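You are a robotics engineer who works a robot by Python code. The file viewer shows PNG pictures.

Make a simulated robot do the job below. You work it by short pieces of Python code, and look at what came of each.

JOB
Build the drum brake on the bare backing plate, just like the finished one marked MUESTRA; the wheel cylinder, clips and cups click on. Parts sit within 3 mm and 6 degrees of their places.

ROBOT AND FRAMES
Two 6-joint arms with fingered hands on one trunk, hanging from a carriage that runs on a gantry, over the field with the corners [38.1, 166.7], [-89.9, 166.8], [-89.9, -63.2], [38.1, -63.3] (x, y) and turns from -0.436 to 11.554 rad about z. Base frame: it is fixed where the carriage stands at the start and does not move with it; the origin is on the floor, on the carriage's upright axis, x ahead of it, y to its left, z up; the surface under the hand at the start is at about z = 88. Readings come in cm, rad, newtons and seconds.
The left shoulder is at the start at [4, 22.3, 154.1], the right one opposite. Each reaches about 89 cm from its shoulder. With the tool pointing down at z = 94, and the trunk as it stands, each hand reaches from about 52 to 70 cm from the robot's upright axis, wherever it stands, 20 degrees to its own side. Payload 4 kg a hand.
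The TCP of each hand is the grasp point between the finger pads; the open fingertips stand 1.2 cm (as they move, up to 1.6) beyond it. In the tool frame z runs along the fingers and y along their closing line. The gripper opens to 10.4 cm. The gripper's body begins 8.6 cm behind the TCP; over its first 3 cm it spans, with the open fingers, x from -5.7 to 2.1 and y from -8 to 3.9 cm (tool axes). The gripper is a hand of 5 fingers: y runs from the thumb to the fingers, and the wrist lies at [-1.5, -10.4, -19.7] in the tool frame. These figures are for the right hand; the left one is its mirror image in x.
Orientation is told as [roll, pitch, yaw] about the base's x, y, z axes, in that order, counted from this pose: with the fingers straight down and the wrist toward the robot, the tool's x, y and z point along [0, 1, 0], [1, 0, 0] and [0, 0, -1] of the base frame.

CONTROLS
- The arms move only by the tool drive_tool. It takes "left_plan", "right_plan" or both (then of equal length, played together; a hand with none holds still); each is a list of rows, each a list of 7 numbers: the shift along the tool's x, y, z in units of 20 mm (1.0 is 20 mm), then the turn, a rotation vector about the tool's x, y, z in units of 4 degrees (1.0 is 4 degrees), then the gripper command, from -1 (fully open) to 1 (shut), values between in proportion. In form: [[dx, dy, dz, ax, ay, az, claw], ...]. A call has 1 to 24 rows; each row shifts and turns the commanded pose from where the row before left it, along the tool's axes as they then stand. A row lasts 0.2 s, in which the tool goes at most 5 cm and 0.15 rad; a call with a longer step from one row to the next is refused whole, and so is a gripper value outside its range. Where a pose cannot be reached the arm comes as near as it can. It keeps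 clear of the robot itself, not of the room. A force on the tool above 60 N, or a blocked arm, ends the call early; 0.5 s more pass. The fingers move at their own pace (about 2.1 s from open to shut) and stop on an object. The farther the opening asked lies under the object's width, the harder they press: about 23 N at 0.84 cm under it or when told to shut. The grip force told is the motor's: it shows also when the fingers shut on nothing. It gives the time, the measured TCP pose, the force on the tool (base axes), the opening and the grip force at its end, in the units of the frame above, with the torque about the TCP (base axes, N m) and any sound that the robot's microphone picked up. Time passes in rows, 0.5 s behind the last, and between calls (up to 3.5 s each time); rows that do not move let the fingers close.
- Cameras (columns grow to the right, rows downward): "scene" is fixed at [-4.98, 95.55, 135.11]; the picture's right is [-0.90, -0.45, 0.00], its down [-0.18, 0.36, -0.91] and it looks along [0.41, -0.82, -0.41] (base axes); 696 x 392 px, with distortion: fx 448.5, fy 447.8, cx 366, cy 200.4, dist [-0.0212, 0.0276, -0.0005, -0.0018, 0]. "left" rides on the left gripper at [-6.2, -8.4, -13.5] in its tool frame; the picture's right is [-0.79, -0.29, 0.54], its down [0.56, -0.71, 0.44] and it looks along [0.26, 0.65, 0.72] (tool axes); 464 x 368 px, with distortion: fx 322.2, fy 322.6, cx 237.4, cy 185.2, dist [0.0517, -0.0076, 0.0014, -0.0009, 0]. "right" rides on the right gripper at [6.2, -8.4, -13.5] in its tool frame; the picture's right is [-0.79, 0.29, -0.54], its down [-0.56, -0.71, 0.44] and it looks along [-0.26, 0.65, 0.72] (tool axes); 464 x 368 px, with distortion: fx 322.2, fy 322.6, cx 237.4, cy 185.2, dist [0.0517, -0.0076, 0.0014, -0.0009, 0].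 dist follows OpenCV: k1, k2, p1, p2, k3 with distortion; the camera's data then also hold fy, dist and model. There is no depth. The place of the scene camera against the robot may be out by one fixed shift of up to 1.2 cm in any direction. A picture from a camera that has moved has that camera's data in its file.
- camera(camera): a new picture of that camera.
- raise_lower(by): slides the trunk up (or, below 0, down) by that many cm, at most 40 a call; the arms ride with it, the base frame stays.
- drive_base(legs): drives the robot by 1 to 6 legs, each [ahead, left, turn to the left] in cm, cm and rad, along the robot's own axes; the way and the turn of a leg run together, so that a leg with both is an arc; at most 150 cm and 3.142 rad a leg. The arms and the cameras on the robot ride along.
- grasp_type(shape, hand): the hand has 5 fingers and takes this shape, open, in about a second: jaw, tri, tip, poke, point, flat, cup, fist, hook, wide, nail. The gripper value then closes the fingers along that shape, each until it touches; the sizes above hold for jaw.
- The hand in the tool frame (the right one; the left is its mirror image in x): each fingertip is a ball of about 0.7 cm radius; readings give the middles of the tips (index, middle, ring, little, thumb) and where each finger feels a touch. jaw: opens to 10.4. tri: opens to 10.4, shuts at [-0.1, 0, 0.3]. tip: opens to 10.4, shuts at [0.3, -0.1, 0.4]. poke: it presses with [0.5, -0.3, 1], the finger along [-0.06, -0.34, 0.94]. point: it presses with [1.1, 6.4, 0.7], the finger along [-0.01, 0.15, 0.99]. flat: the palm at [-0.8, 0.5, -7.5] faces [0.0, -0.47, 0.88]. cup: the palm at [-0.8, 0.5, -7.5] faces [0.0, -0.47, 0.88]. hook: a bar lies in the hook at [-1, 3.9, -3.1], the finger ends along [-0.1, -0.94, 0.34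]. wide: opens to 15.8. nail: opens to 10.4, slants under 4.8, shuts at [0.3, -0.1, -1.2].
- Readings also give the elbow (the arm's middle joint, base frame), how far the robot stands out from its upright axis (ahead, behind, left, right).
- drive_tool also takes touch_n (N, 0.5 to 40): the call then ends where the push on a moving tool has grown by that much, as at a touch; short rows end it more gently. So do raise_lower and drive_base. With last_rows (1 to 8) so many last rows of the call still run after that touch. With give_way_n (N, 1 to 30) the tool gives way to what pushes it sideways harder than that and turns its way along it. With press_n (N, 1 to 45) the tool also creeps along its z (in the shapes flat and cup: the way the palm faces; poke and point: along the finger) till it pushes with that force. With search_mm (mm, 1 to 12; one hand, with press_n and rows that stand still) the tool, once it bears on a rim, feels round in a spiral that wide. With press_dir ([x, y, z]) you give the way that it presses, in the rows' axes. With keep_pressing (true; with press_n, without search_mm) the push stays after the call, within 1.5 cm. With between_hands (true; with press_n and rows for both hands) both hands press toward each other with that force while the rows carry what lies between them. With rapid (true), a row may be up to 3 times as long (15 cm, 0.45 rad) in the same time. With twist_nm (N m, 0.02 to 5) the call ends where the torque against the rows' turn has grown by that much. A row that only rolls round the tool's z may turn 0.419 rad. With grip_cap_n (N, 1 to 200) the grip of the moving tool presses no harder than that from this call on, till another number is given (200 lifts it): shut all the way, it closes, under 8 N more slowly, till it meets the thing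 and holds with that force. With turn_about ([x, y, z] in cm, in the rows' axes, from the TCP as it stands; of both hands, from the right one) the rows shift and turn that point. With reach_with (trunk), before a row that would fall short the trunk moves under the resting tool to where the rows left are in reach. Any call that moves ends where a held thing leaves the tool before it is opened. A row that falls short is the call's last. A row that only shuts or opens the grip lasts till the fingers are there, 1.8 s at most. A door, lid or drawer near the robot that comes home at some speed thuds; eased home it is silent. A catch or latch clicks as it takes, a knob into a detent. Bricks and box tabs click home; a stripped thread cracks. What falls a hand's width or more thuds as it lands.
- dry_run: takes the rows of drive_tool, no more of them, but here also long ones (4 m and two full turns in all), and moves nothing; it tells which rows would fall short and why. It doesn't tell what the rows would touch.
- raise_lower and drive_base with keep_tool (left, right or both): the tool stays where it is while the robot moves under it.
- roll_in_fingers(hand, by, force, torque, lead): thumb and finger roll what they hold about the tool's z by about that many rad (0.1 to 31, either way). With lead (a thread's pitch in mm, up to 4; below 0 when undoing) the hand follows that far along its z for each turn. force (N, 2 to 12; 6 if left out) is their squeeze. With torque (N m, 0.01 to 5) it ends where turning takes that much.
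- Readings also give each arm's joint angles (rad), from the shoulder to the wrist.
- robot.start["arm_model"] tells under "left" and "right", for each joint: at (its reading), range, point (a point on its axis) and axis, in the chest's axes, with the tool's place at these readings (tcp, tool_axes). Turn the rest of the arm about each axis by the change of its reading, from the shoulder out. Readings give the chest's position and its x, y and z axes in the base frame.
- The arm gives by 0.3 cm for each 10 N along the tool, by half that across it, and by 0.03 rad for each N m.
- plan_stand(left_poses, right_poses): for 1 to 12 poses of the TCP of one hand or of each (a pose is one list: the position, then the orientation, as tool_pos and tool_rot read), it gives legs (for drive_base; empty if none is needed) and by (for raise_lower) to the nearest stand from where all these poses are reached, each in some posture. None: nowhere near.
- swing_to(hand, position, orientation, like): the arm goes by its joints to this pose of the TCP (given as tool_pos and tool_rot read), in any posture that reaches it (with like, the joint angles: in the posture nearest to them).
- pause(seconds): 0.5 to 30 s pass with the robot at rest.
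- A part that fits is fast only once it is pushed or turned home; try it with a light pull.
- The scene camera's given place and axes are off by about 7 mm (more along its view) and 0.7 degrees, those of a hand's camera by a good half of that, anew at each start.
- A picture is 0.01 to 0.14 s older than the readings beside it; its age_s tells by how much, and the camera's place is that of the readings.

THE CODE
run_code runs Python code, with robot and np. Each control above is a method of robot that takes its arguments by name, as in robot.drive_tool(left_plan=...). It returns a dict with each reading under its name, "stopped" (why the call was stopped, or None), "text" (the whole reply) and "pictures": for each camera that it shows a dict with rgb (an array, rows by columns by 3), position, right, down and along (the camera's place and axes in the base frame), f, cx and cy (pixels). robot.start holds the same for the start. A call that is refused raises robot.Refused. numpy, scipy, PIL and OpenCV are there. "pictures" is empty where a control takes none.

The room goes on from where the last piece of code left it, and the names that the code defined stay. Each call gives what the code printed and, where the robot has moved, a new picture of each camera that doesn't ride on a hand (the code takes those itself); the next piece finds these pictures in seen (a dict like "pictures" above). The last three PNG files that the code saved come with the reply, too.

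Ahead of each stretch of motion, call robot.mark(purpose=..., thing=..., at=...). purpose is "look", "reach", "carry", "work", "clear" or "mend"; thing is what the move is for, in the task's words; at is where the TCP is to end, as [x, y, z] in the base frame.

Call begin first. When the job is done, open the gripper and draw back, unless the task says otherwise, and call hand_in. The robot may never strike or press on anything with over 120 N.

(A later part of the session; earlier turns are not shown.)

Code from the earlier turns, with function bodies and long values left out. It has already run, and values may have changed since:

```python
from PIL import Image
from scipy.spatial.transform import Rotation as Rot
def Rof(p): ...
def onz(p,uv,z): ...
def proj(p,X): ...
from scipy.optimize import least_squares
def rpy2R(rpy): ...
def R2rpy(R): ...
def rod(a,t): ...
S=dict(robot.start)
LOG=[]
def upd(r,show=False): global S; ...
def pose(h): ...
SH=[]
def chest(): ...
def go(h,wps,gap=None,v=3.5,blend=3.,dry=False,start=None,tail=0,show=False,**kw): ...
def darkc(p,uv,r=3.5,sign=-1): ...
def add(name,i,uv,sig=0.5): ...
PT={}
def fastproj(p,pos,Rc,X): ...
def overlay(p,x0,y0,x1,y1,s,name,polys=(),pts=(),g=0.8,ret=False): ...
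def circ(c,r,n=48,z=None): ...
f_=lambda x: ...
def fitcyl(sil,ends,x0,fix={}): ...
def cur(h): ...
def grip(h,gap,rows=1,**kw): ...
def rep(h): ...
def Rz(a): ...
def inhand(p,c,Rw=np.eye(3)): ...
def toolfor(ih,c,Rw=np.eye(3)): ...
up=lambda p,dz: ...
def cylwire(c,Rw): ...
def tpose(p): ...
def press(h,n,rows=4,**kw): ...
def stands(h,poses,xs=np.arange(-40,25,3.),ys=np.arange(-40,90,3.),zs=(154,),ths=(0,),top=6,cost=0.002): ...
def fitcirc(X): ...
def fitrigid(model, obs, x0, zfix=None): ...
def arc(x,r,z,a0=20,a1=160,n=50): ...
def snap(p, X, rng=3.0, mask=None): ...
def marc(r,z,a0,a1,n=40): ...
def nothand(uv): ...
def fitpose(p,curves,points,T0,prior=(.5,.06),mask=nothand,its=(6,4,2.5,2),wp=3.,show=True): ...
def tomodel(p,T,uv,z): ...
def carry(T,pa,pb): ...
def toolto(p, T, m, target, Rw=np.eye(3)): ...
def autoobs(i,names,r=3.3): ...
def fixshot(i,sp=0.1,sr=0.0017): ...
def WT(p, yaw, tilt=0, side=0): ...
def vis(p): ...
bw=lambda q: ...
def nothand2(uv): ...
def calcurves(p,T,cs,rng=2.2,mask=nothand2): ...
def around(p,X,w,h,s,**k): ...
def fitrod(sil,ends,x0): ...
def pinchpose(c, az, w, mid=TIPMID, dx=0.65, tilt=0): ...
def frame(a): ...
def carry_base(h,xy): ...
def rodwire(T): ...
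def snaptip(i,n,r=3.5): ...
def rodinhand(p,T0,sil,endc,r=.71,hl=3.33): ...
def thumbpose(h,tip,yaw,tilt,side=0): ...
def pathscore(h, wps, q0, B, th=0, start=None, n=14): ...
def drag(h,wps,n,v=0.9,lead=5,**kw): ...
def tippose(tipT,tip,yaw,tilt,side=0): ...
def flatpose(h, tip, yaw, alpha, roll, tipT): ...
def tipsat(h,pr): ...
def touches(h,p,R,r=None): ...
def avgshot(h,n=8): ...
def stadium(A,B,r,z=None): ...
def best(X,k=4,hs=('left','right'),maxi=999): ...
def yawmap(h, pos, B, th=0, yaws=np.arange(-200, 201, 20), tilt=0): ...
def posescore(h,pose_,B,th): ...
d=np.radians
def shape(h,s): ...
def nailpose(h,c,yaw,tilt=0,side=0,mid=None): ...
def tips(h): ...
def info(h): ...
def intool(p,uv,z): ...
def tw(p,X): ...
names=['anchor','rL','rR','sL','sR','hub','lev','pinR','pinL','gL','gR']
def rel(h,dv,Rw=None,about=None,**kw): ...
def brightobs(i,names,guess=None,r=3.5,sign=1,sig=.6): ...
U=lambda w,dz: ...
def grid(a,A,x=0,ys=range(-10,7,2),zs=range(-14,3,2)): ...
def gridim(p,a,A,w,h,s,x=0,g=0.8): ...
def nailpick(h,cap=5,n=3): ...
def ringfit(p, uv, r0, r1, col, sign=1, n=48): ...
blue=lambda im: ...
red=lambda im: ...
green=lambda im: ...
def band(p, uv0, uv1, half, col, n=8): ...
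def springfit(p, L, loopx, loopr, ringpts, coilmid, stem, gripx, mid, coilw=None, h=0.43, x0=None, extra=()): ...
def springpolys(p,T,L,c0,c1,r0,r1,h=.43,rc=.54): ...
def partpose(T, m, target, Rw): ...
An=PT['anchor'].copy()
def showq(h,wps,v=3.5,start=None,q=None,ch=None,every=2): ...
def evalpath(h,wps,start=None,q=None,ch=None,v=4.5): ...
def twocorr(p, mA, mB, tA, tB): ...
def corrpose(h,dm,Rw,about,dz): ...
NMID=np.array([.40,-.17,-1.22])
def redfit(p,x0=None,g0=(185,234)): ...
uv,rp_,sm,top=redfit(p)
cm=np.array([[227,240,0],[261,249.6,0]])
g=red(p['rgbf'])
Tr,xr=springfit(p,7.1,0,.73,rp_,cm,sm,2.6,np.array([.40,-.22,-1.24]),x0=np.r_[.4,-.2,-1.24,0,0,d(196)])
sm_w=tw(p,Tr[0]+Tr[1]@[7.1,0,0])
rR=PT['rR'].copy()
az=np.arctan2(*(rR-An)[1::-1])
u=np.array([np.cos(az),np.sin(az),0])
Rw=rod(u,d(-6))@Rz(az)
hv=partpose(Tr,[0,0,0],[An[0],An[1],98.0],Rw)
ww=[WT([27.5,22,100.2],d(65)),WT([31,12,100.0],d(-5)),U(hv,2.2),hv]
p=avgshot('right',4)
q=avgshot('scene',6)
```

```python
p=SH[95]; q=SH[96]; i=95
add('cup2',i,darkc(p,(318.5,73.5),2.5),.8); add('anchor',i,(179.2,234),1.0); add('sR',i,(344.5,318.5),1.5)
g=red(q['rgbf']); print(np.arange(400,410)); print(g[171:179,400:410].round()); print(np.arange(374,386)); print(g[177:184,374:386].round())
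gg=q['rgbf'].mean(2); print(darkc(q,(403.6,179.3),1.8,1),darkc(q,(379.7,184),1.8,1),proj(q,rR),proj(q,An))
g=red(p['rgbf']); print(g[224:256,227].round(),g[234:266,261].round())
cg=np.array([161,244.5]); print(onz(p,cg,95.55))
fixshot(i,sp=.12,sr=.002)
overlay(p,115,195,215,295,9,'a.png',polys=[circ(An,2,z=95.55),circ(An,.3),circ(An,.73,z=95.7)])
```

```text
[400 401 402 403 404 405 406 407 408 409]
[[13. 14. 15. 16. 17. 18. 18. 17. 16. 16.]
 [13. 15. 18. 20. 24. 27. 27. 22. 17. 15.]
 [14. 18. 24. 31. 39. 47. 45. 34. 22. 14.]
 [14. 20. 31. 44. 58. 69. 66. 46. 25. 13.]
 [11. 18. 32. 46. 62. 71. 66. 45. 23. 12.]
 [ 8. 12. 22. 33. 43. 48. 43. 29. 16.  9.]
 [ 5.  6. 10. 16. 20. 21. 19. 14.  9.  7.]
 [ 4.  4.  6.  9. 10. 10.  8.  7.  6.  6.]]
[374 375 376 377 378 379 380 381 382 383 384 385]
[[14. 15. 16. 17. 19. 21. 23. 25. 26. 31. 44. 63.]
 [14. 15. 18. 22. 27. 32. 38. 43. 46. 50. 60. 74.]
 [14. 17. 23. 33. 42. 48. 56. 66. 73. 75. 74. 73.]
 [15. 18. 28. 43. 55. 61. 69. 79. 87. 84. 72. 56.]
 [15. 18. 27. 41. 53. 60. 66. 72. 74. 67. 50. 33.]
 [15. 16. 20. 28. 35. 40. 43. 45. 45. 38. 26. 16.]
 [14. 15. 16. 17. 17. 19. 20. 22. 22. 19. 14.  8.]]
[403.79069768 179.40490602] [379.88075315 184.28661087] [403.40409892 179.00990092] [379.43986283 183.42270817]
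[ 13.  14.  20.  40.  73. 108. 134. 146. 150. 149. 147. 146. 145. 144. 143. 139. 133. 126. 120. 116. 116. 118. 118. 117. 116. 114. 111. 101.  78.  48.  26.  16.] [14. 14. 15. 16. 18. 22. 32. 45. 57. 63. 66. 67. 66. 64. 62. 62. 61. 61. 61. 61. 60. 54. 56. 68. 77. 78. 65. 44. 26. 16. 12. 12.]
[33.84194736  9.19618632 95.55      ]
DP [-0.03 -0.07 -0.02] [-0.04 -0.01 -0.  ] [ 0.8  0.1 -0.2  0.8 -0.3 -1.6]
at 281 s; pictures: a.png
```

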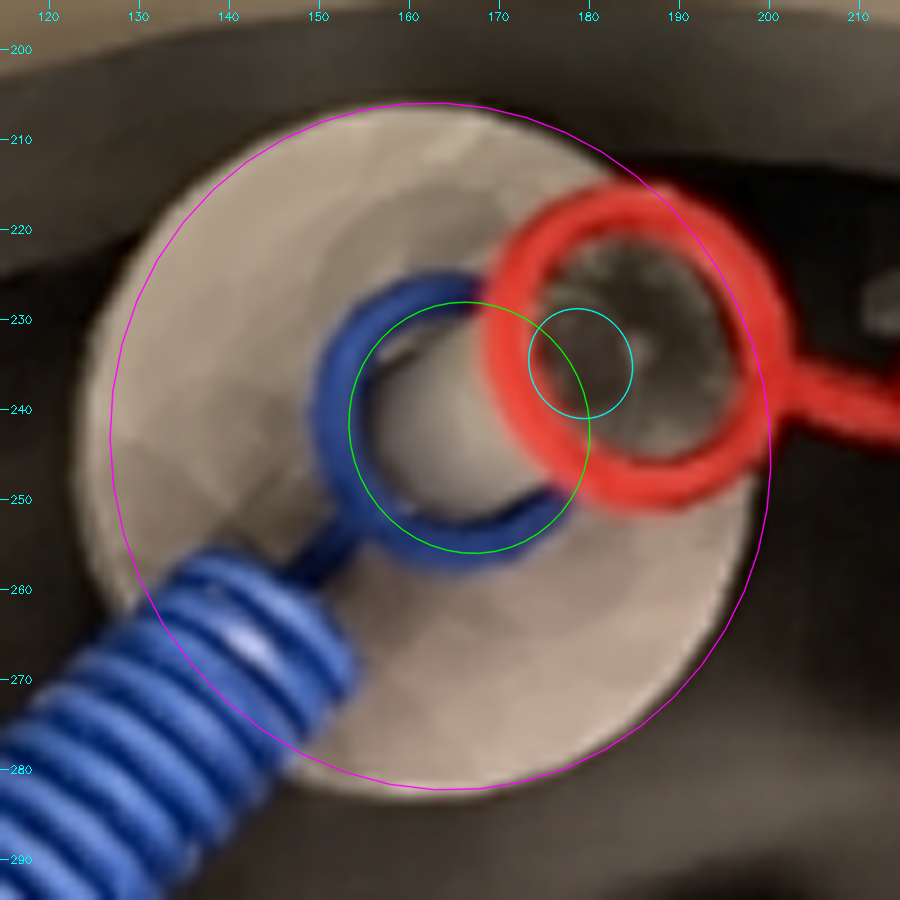

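```python
def springfit2(p,L,loopx,loopr,ringpts,coilmid,stem,gripx,mid,x0,sobs=(),h=0.43):
    a,A=tpose(p); pos,Rc=p['position'],Rof(p)
    def T(x):
        R=np.diag([1.,-1,-1])@Rot.from_euler('xyz',x[3:]).as_matrix(); return x[:3]-R@[gripx,0,h],R
    def wd(x,M):
        t,R=T(x); return (np.array(M,float)@R.T+t)@A.T+a
    pj=lambda x,M:fastproj(p,pos,Rc,wd(x,M))
    def ld(uv,ab):
        t=(ab[1]-ab[0])/np.linalg.norm(ab[1]-ab[0]); return (uv-ab[0])@np.array([-t[1],t[0]])
    def f(x):
        c=pj(x,circ([loopx,0,0],loopr,360)); cc=c.mean(0)
        k=np.argmin(np.linalg.norm(ringpts[:,None]-c[None],axis=2),1)
        r=[(np.linalg.norm(ringpts-cc,axis=1)-np.linalg.norm(c[k]-cc,axis=1))/1.]
        r.append(ld(coilmid[:,:2],pj(x,[[0,0,h],[L,0,h]]))/.5); r.append(ld(stem[:,:2],pj(x,[[0,0,0],[L,0,0]]))/.5)
        for q,m,uv,sg in sobs: r.append((proj(q,wd(x,[m])[0])-uv)/sg)
        r.append((x[:3]-mid)/np.array([.2,.08,.1])); r.append(x[3:5]/np.radians([8,5]))
        return np.concatenate(r)
    s=least_squares(f,x0,jac='3-point',diff_step=None,x_scale=[.1,.1,.1,.02,.02,.02]) if 0 else least_squares(f,x0,jac=lambda x:np.array([(f(x+e)-f(x-e))/(2*e.sum()) for e in np.diag([.01,.01,.01,.003,.003,.003])]).T)
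    print('x',s.x[:3].round(2),np.degrees(s.x[3:]).round(1),'res',s.fun[len(ringpts):].round(1))
    return T(s.x),s.x
uv,rp_,sm,top=redfit(p)
cm=np.array([[227,240.05,0],[261,250.8,0]])
for so in ([],[(q,[7.12,0,0],np.array([404.5-.2,174.6-.3]),.3)]):
    Tr2,xr2=springfit2(p,7.12,0,.73,rp_,cm,sm,2.6,np.array([.50,-.28,-1.2]),xr,so)
    print(tw(p,Tr2[0]).round(2),tw(p,Tr2[0]+Tr2[1]@[7.12,0,0]).round(2),An.round(2),rR.round(2))
```

```text
[185.35246277 233.24609375] ((185.3524627685547, 233.24609375), (28.032855987548828, 31.835769653320312), 148.98350524902344)
x [ 0.55 -0.37 -1.17] [  1.9   0.6 197.6] res [-1.2  0.8 -0.   0.2 -0.2  0.3 -1.2  0.3  0.2  0.1]
[33.74  8.95 98.15] [30.22  2.77 98.13] [33.84  8.85 97.24] [30.43  2.57 96.74]
x [ 0.55 -0.37 -1.15] [  1.8   1.1 197.7] res [-1.2  0.6 -0.1  0.1 -0.2 -0.7 -0.4  0.3 -1.1  0.5  0.2  0.2]
[33.74  8.95 98.15] [30.22  2.77 98.07] [33.84  8.85 97.24] [30.43  2.57 96.74]
at 281 s; pictures: none, as the robot has not moved
```

```python
Tr,xr=Tr2,xr2
dm,Rw,ab=twocorr(p,Tr[0],Tr[0]+Tr[1]@[7.12,0,0],An,rR)
go('right',[corrpose('right',dm,Rw,ab,-.45),corrpose('right',dm,Rw,ab,-1.1)],v=.4,blend=.1,touch_n=1.5); info('right')
p=avgshot('right',3); q=avgshot('scene',6)
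overlay(p,140,170,330,320,5,'b.png',pts=[An],polys=springpolys(p,Tr,7.1,1.86,5.8,.73,.54))
Image.fromarray(around(q,rR,40,30,24,pts=[rR])).save('c.png')
g=red(q['rgbf']); print(np.arange(399,410)); print(g[174:183,399:410].round()); print(tw(p,Tr[0]).round(2),tw(p,Tr[0]+Tr[1]@[7.12,0,0]).round(2))
```

```text
A [33.74  8.95 98.15] B [30.22  2.77 98.07] shift [ 0.15 -0.15  0.  ] yaw 1.1
right pos [32.35, 5.87, 96.27] rot [-0.038, 0.093, -0.81] F [-1.2, -0.5, 0.0] T [-0.03, -0.02, 0.03] gap 0.77 grip 5.9 t 282.8
{'right_touch': [[0.48, 0.39, -1.24], None, None, None, [0.28, -0.78, -1.12]], "right joints allow a turn about the tool's z of": [1.047, -1.222]}
idx [33.57  5.7  97.41] thumb [31.65  6.7  97.7 ] tool [0.72, 0.86, -1.25] [0.01, -1.21, -1.32]
touch [[33.08, 5.87, 97.45], None, None, None, [32.12, 6.58, 97.45]]
shot 97 right
shot 98 scene
[399 400 401 402 403 404 405 406 407 408 409]
[[13. 13. 12. 10. 10. 10. 10. 11. 10. 10. 10.]
 [13. 12. 11. 11. 11. 10. 10.  9.  8.  8.  8.]
 [13. 13. 15. 17. 19. 19. 17. 13.  9.  7.  7.]
 [13. 16. 24. 31. 37. 38. 34. 24. 13.  9.  7.]
 [12. 18. 30. 42. 49. 51. 46. 33. 18.  9.  7.]
 [ 9. 15. 25. 36. 42. 45. 42. 30. 17.  9.  7.]
 [ 6.  9. 15. 21. 26. 27. 26. 20. 12.  8.  7.]
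 [ 5.  6.  9. 11. 13. 14. 14. 12. 10.  9.  9.]
 [ 6.  7.  7.  8.  9. 10. 10. 10. 10. 10. 10.]]
[33.86  8.8  97.13] [30.45  2.55 97.05]
at 283 s; pictures: scene, b.png, c.png
```

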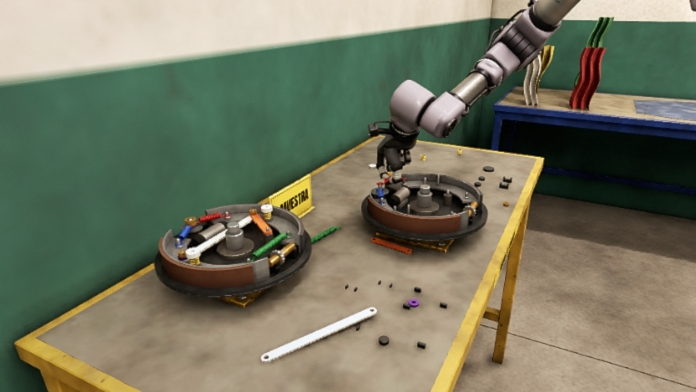

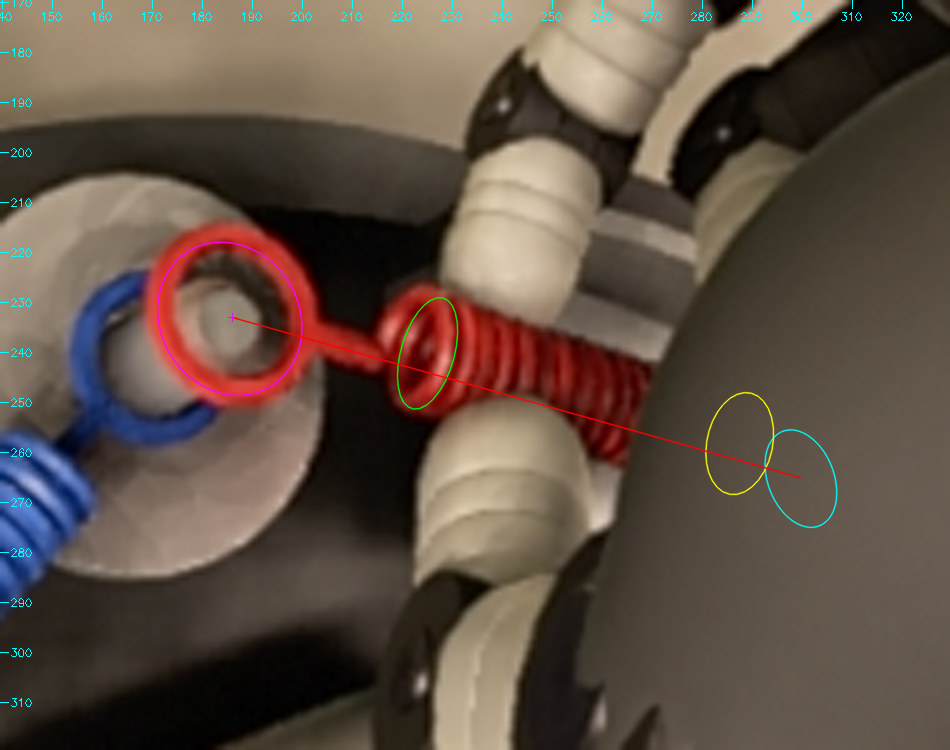

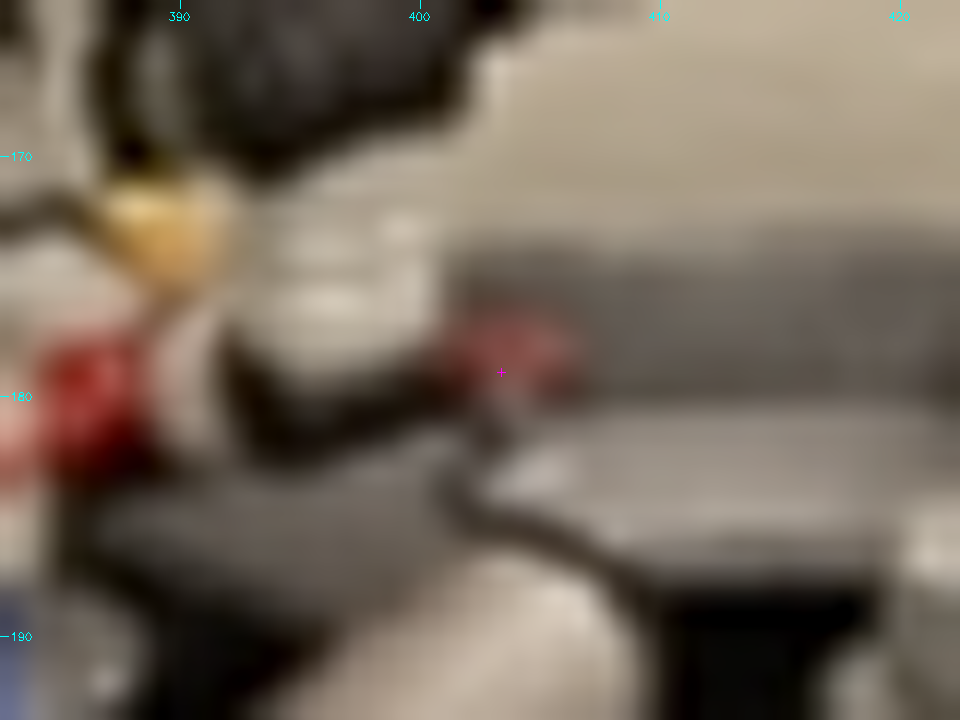

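```python
rel('right',[0,0,-1.2],v=.35,touch_n=1.5); info('right')
p=avgshot('right',2); q=avgshot('scene',6)
overlay(p,140,170,330,320,5,'b.png',pts=[An],polys=springpolys(p,Tr,7.1,1.86,5.8,.73,.54))
Image.fromarray(around(q,rR,40,30,24,pts=[rR])).save('c.png'); print(tw(p,Tr[0]).round(2),tw(p,Tr[0]+Tr[1]@[7.12,0,0]).round(2))
```

```text
STOPPED: stopped in row 4 (right hand): the force on the tool changed by as much as was asked; the commanded pose now lies on the row's line, as far along as the tool got
right pos [32.51, 5.94, 96.13] rot [-0.038, 0.093, -0.81] F [0.1, -0.3, 0.4] T [0.0, 0.05, 0.0] gap 0.77 grip 6.2 t 284.1
{'right_touch': [[0.47, 0.42, -1.13], None, None, None, [0.18, -0.71, -1.17]], "right joints allow a turn about the tool's z of": [1.222, -1.222], 'stopped in row 4 (right hand)': "the force on the tool changed by as much as was asked; the commanded pose now lies on the row's line, as far along as the tool got"}
idx [33.73  5.77 97.27] thumb [31.81  6.77 97.56] tool [0.72, 0.86, -1.25] [0.01, -1.21, -1.32]
touch [[33.24, 5.92, 97.2], None, None, None, [32.26, 6.53, 97.35]]
shot 99 right
shot 100 scene
[33.83  8.88 96.86] [30.43  2.63 96.79]
at 284 s; pictures: scene, b.png, c.png
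```

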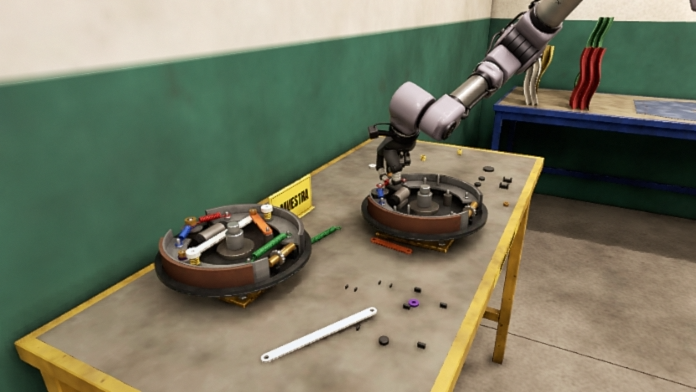

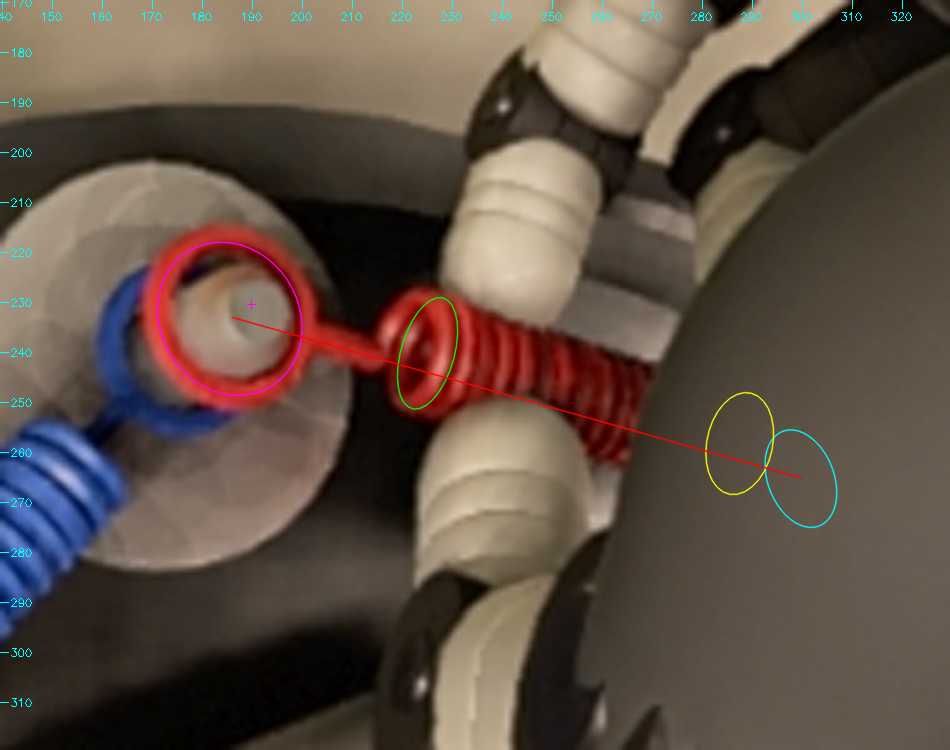

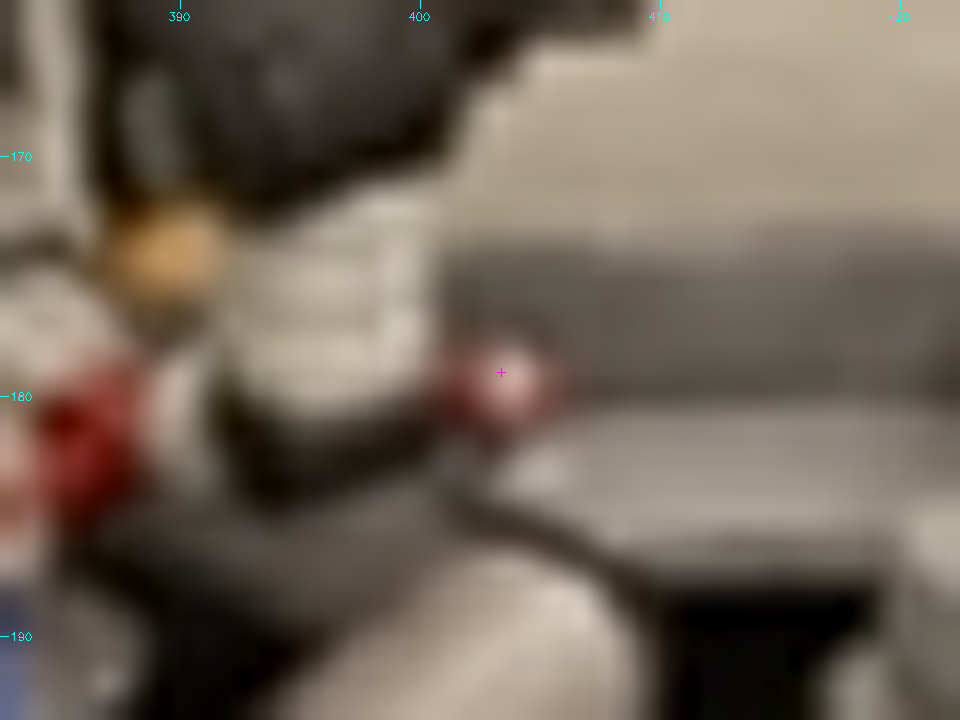

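```python
rel('right',[-.03,-.02,-0.85],v=.3,touch_n=2.5); info('right')
p=avgshot('right',2); q=avgshot('scene',6)
overlay(p,140,170,330,320,5,'b.png',pts=[An],polys=springpolys(p,Tr,7.1,1.86,5.8,.73,.54))
Image.fromarray(around(q,rR,40,30,24,pts=[rR])).save('c.png'); print(tw(p,Tr[0]).round(2),tw(p,Tr[0]+Tr[1]@[7.12,0,0]).round(2))
```

```text
STOPPED: stopped in row 3 (right hand): the force on the tool changed by as much as was asked; the commanded pose now lies on the row's line, as far along as the tool got
right pos [32.45, 5.88, 96.05] rot [-0.038, 0.093, -0.81] F [-0.3, 0.4, -0.1] T [-0.01, 0.03, 0.02] gap 0.77 grip 5.5 t 285.2
{'right_touch': [[0.44, 0.37, -1.15], None, None, None, [0.15, -0.83, -1.22]], "right joints allow a turn about the tool's z of": [1.222, -1.222], 'stopped in row 3 (right hand)': "the force on the tool changed by as much as was asked; the commanded pose now lies on the row's line, as far along as the tool got"}
idx [33.67  5.71 97.19] thumb [31.75  6.71 97.48] tool [0.72, 0.86, -1.25] [0.01, -1.21, -1.32]
touch [[33.13, 5.87, 97.14], None, None, None, [32.1, 6.53, 97.34]]
shot 101 right
shot 102 scene
[33.88  8.79 96.87] [30.49  2.53 96.79]
at 285 s; pictures: scene, b.png, c.png
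```

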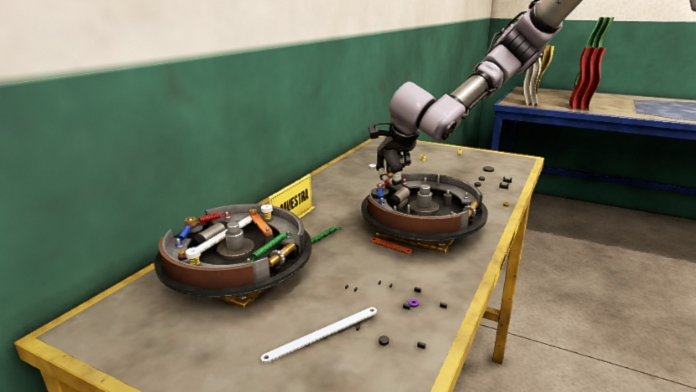

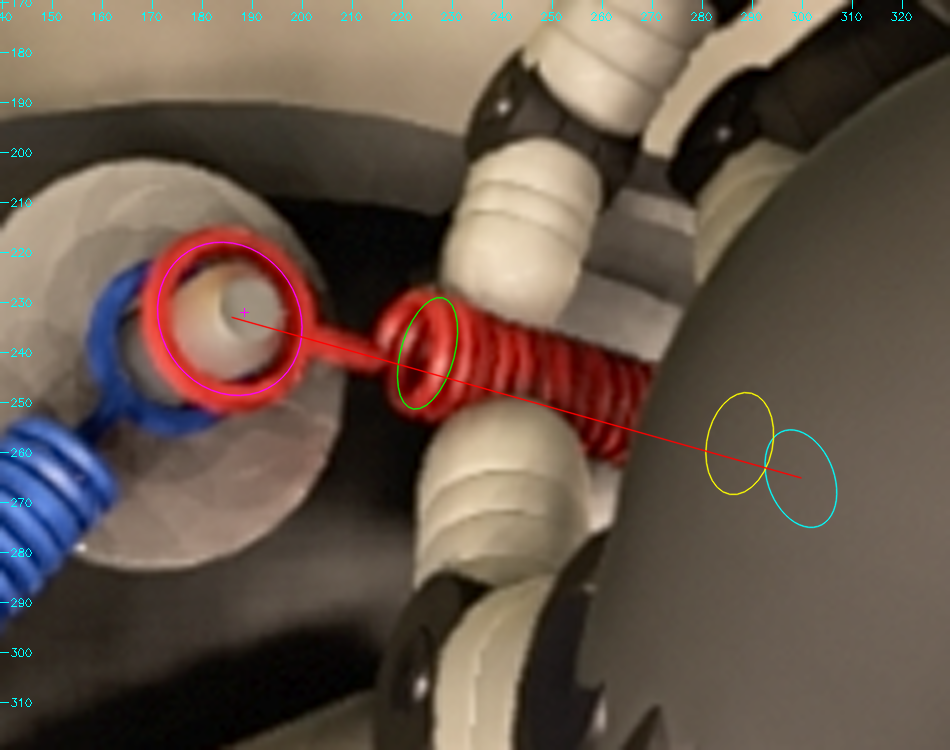

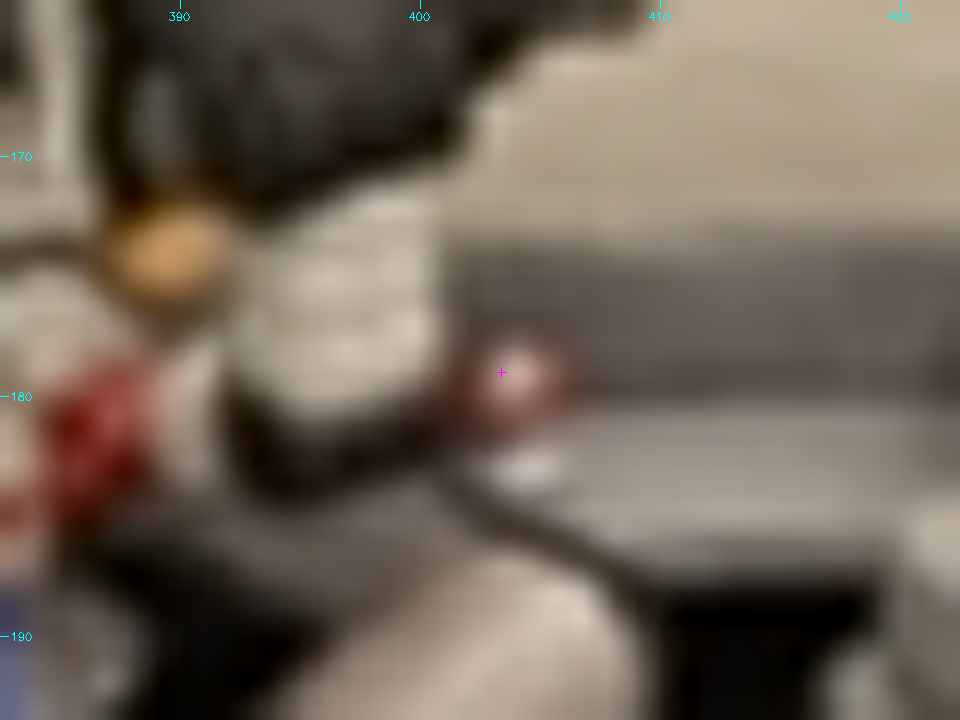

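```python
p_,R=pose('right'); u=(rR-An); u[2]=0; u/=np.linalg.norm(u); n_=np.cross([0,0,1.],u)
Rw=rod(n_,d(3.5))@rod(u,d(8)); ab=Tr[0]+Tr[1]@[2.6,0,0]; c=p_+R@ab
w=(c+[0,0,-.45]+Rw@(p_-c),Rw@R)
for nm,m in (('DIP',[.8,2.9,-1.45]),('thumbIP',[0,-4,-1.]),('big',Tr[0]),('small',Tr[0]+Tr[1]@[7.12,0,0])): print(nm,(p_+R@m).round(2),(w[0]+w[1]@m).round(2))
Rh=rod(n_,d(1.5))@rod(u,d(5)); w1=(c+[0,0,-.12]+Rh@(p_-c),Rh@R)
go('right',[w1,w],v=.7,blend=.3,touch_n=3); info('right')
p=avgshot('right',2); q=avgshot('scene',6)
overlay(p,140,170,330,320,5,'b.png',pts=[An],polys=springpolys(p,Tr,7.1,1.86,5.8,.73,.54))
Image.fromarray(around(q,rR,40,30,24,pts=[rR])).save('c.png'); print(tw(p,Tr[0]).round(2),tw(p,Tr[0]+Tr[1]@[7.12,0,0]).round(2))
```

```text
DIP [35.15  4.28 97.19] [35.05  4.28 97.14]
thumbIP [29.8   8.72 97.42] [29.74  8.74 96.49]
big [33.92  8.78 96.8 ] [33.92  8.78 96.51]
small [30.51  2.53 96.73] [30.52  2.54 96.  ]
right pos [32.42, 5.96, 95.48] rot [0.062, -0.017, -0.809] F [1.0, 2.6, 0.0] T [-0.02, 0.01, 0.03] gap 0.74 grip 5.6 t 287.6
{'right_touch': [[0.48, 0.45, -1.19], None, None, None, [0.18, -0.79, -1.21]], "right joints allow a turn about the tool's z of": [1.047, -1.396]}
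idx [33.46  5.8  96.79] thumb [31.39  6.87 96.87] tool [0.72, 0.86, -1.25] [-0.03, -1.34, -1.42]
touch [[33.01, 5.93, 96.7], None, None, None, [31.94, 6.62, 96.69]]
shot 103 right
shot 104 scene
[33.68  8.83 96.57] [30.3   2.59 96.06]
at 288 s; pictures: scene, b.png, c.png
```

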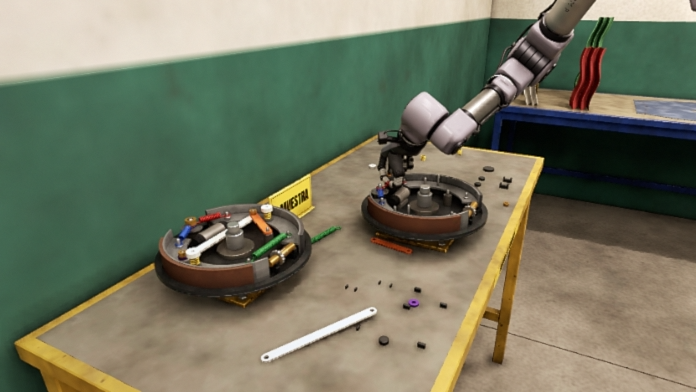

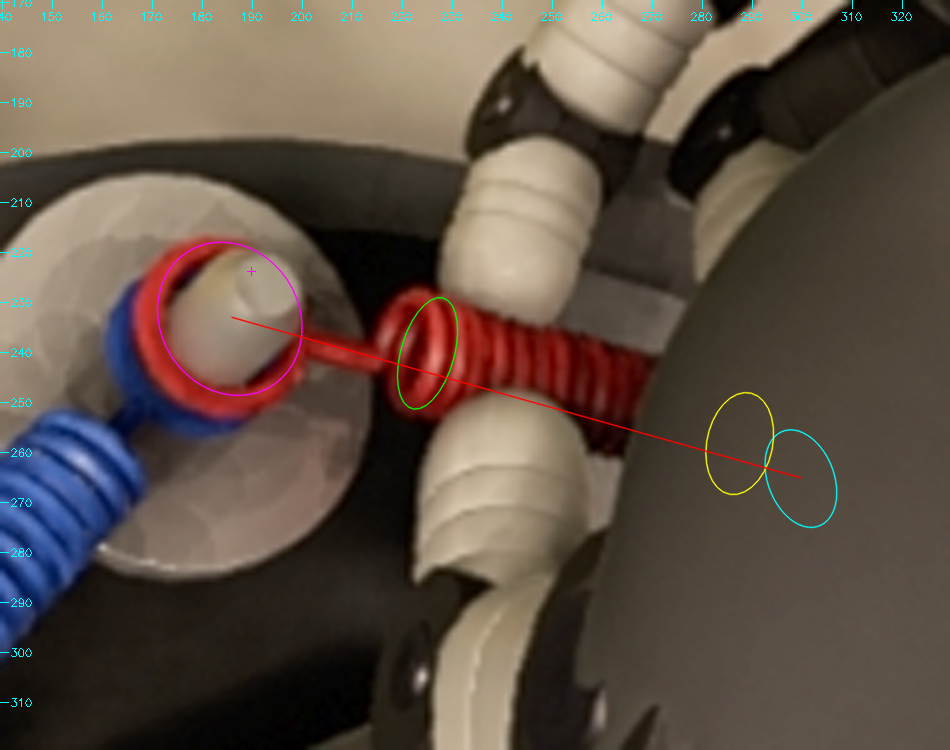

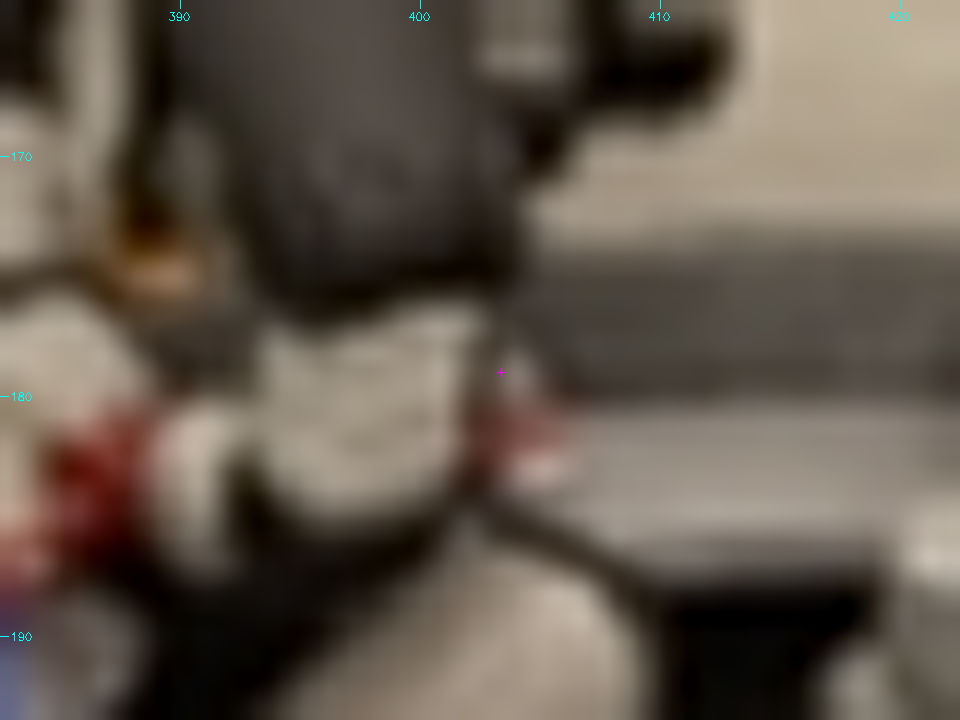

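```python
robot.mark(purpose='clear',thing='red spring',at=[32.5,6.2,101])
grip('right',1.6,rows=2); info('right')
p_,R=pose('right'); go('right',[(p_+[.05,.1,1.5],R),(p_+[.1,.2,6],R)],v=1.6,blend=.5); info('right')
p=avgshot('right',3); q=avgshot('scene',4)
overlay(p,0,100,464,368,2,'a.png',pts=[PT[n] for n in names])
overlay(q,350,160,490,240,8,'c.png',pts=[PT[n] for n in names])
```

```text
right pos [32.6, 5.98, 95.57] rot [0.06, -0.019, -0.807] F [0.8, 2.7, -0.1] T [-0.06, 0.0, 0.1] gap 1.55 grip 0.1 t 289.2
{'left_mean force': [0.03, 0.02, -0.17], 'right_mean force': [0.59, 2.63, 0.61], 'right_touch': [[0.2, 3.25, -1.3], None, None, None, None], "right joints allow a turn about the tool's z of": [1.047, -1.396]}
idx [33.93  5.44 96.84] thumb [31.4   7.11 97.  ] tool [0.66, 1.33, -1.21] [0.0, -1.62, -1.46]
touch [[34.92, 3.74, 96.94], None, None, None, None]
right pos [32.53, 5.92, 101.48] rot [0.063, -0.019, -0.809] F [0.4, -0.5, 0.0] T [-0.01, -0.02, -0.03] gap 1.68 grip 0.1 t 290.8
{"right joints allow a turn about the tool's z of": [0.873, -0.524]}
idx [ 33.87   5.2  102.71] thumb [ 31.35   7.   102.71] tool [0.55, 1.47, -1.17] [-0.03, -1.57, -1.26]
shot 105 right
shot 106 scene
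at 291 s; pictures: scene, a.png, c.png
```

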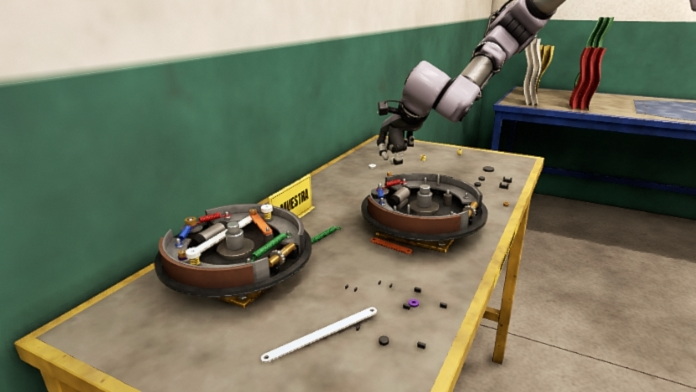

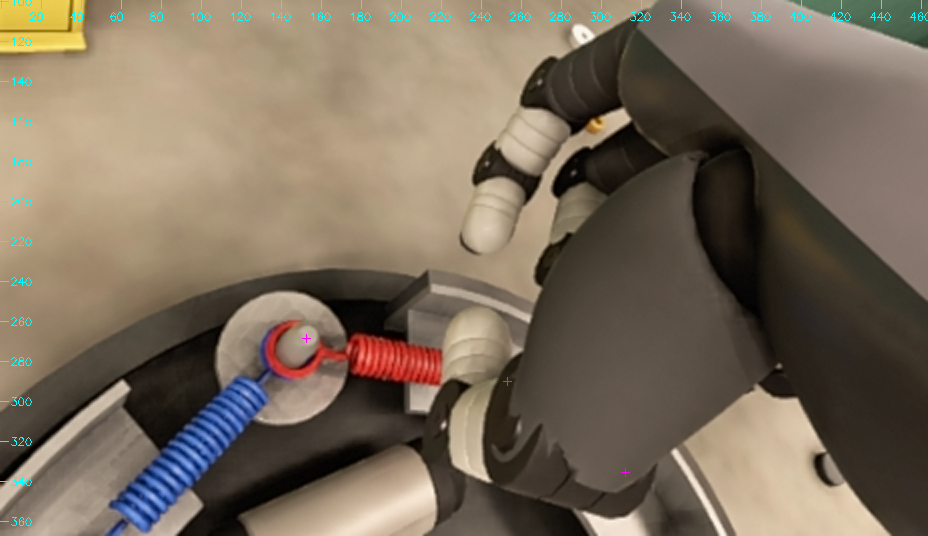

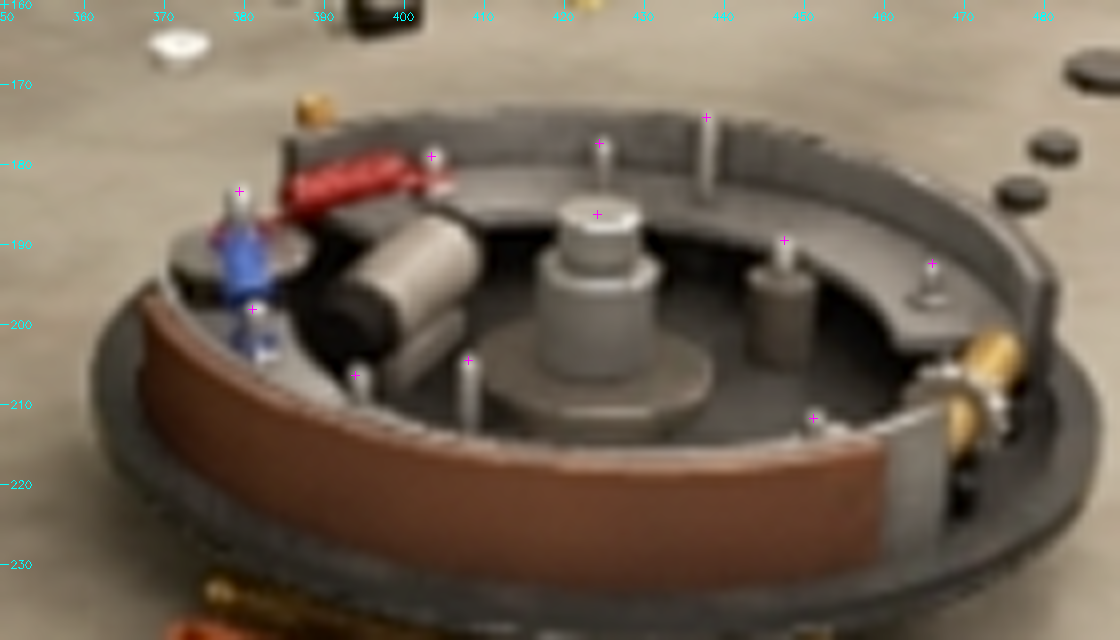

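```python
gc=(PT['m_gL']+PT['m_gR'])/2; print(best(gc,6)); lc=(PT['gloop1']+PT['gloop2'])/2; print(best(lc,8))
ims=[around(SH[i],gc-[0,0,.6],150,150,4) for _,i,_,_ in best(gc,3)]
Image.fromarray(np.hstack(ims)).save('a.png')
ims=[around(SH[i],lc,150,150,4) for i in (86,)+tuple(b[1] for b in best(lc,8) if b[1] in (13,14,17,32,5,9))[:2]]
Image.fromarray(np.hstack(ims)).save('b.png')
overlay(SH[0],100,60,420,368,3,'c.png')
```

```text
[(31.8, 0, 'left', [371.0, 232.0]), (32.2, 93, 'right', [414.0, 351.0]), (35.1, 5, 'left', [244.0, 328.0]), (40.8, 24, 'right', [430.0, 161.0]), (41.7, 23, 'right', [407.0, 173.0]), (43.9, 21, 'right', [370.0, 183.0])]
[(27.7, 88, 'right', [145.0, 77.0]), (27.7, 90, 'right', [145.0, 77.0]), (28.8, 87, 'right', [141.0, 82.0]), (29.1, 86, 'right', [134.0, 92.0]), (31.1, 15, 'right', [82.0, 54.0]), (31.5, 14, 'right', [79.0, 58.0]), (33.5, 13, 'right', [69.0, 82.0]), (34.4, 55, 'left', [52.0, 245.0])]
at 291 s; pictures: a.png, b.png, c.png
```

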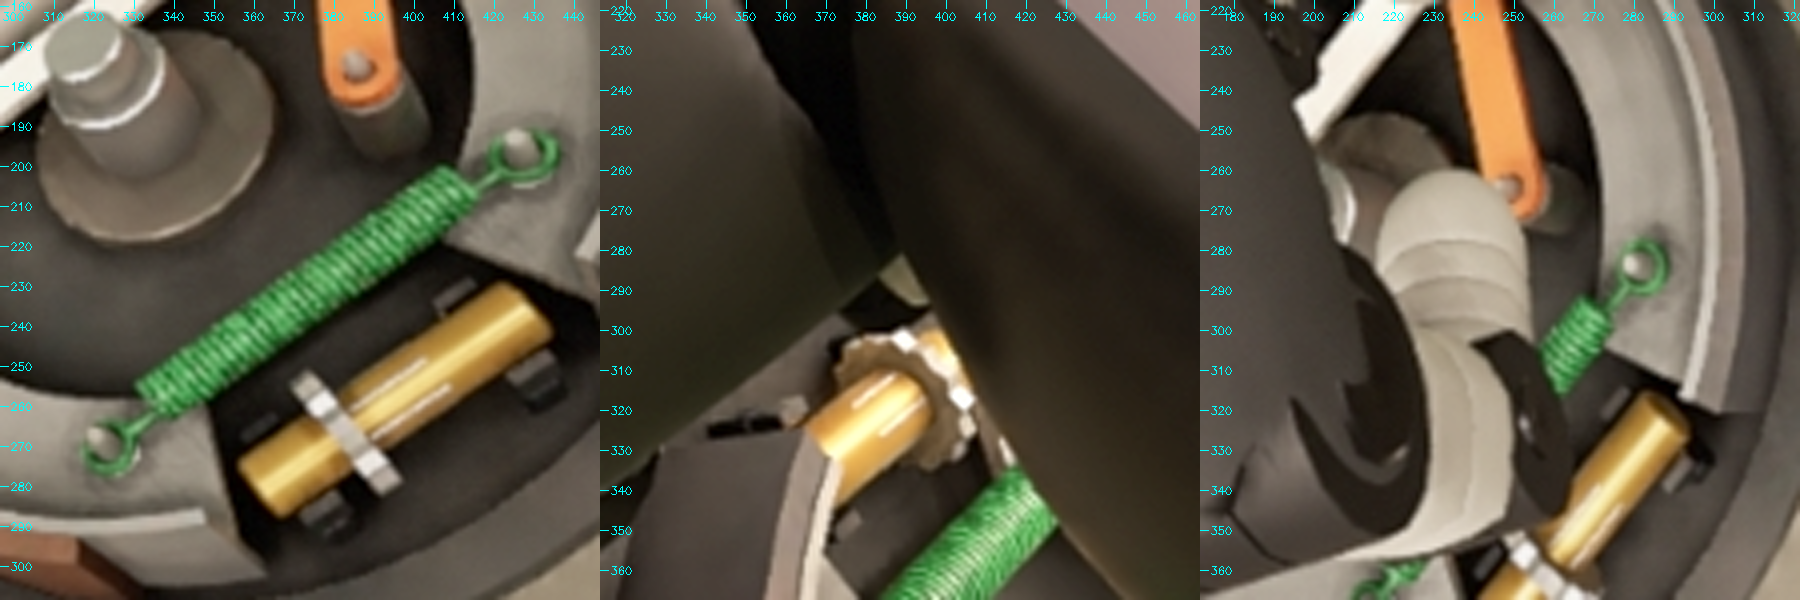

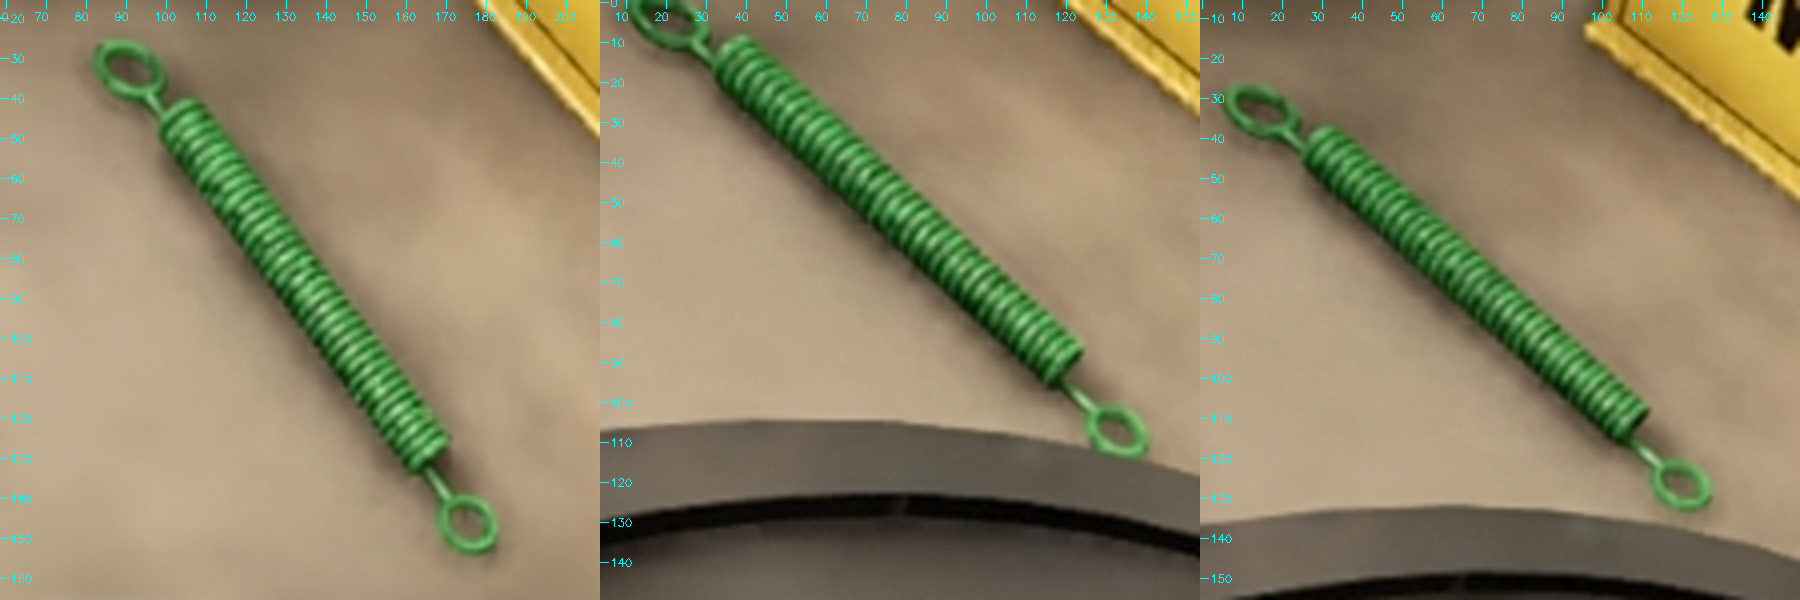

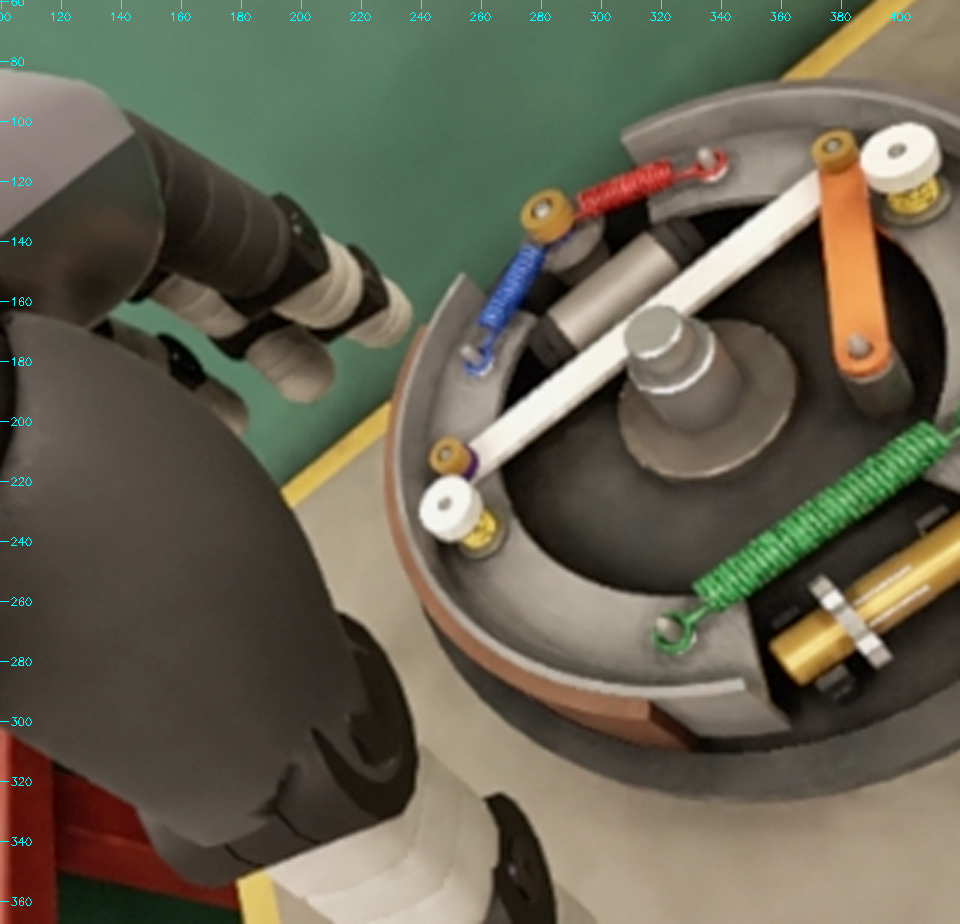

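```python
for l in LOG:
    if l.get('time_s') in (124.6,125.6): p_=np.array(l['right_tool_pos']); R=rpy2R(l['right_tool_rot']); print(p_+R@[.3,0,.25])
p=SH[78]
for z in (95,): print('star',onz(p,(227.5,72),z).round(2),'ends',onz(p,(187,48),z).round(2),onz(p,(245,82),z).round(2))
def ringx(c,r,ax): 
    an=np.linspace(0,2*np.pi,40); return np.c_[c[0]+r*np.cos(an),np.full(40,c[1]),c[2]+r*np.sin(an)]
overlay(p,140,20,300,200,5,'a.png',polys=[ringx([12.55,10.2,94.9],1.4,1),circ([23.07,8.8,94.3],3.6),ringx([12.55,5,94.9],.65,1),circ(PT['lev'],.9,z=95.7)])
g1=PT['gloop1'];g2=PT['gloop2']; gcen=(g1+g2)/2; azg=np.degrees(np.arctan2(*(g2-g1)[1::-1])); print(gcen,azg)
pkg=nailpose('right',[gcen[0],gcen[1],89.1],azg-106,mid=NMID); plg=nailpose('right',[15.1,8.8,98],163.6,tilt=7,mid=NMID)
p_,R=pose('right')
s1,q1,dq=evalpath('right',[U(pkg,12),U(pkg,3),pkg]); print(s1,q1.round(2))
for mid in ([27,22,100],[22,22,100],[30,16,100]):
  for yw in (45,70):
    s2,q2,dq=evalpath('right',[U(pkg,12),WT(mid,d(yw)),U(plg,3),plg],start=pkg,q=q1); print(mid,yw,round(s2,2),q2.round(2),round(dq,2))
B=np.array([chest()[0]])
for nm,ps in dict(spickA=WT([24.6,49.8,88],d(140)),spickB=WT([24.6,49.8,88],d(-40)),splA=WT([26.2,12,96],d(170)),splB=WT([26.2,5,96],d(-10)),spacer=WT([14.9,35.8,88],d(140)),spacer2=WT([14.9,35.8,88],d(20))).items(): print(nm,posescore('right',ps,B,d(65)))
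```

```text
[12.67642621  8.3231982  95.13356494]
[12.71642621  8.2831982  95.11356494]
star [12.5  10.14 95.  ] ends [12.5   5.56 95.  ] [12.46 12.31 95.  ]
[41.31240994 22.70392516 88.23570146] 79.69374342213617
0.3314746021481494 [ 0.23  0.39  0.    0.88 -0.3  -1.1   1.65]
[27, 22, 100] 45 -1 [-1.15  1.46  0.    1.84  0.21  0.26  0.55] 0.17
[27, 22, 100] 70 -1 [-1.15  1.57  0.    1.88  0.55  0.23  0.3 ] 0.6
[22, 22, 100] 45 -1 [-1.15  1.42  0.    1.91  0.2   0.19  0.53] 0.17
[22, 22, 100] 70 -1 [-1.15  1.52  0.    1.98  0.66  0.12  0.15] 0.26
[30, 16, 100] 45 -1 [-1.06  1.36  0.    1.74 -0.7  -0.24  2.13] 0.63
[30, 16, 100] 70 -1 [-0.97  1.28  0.    1.69 -0.32  0.02  1.44] 0.24
spickA [-1.]
spickB [-1.]
splA [0.46345931]
splB [0.34280461]
spacer [0.61693502]
spacer2 [0.29344276]
at 291 s; pictures: a.png
```

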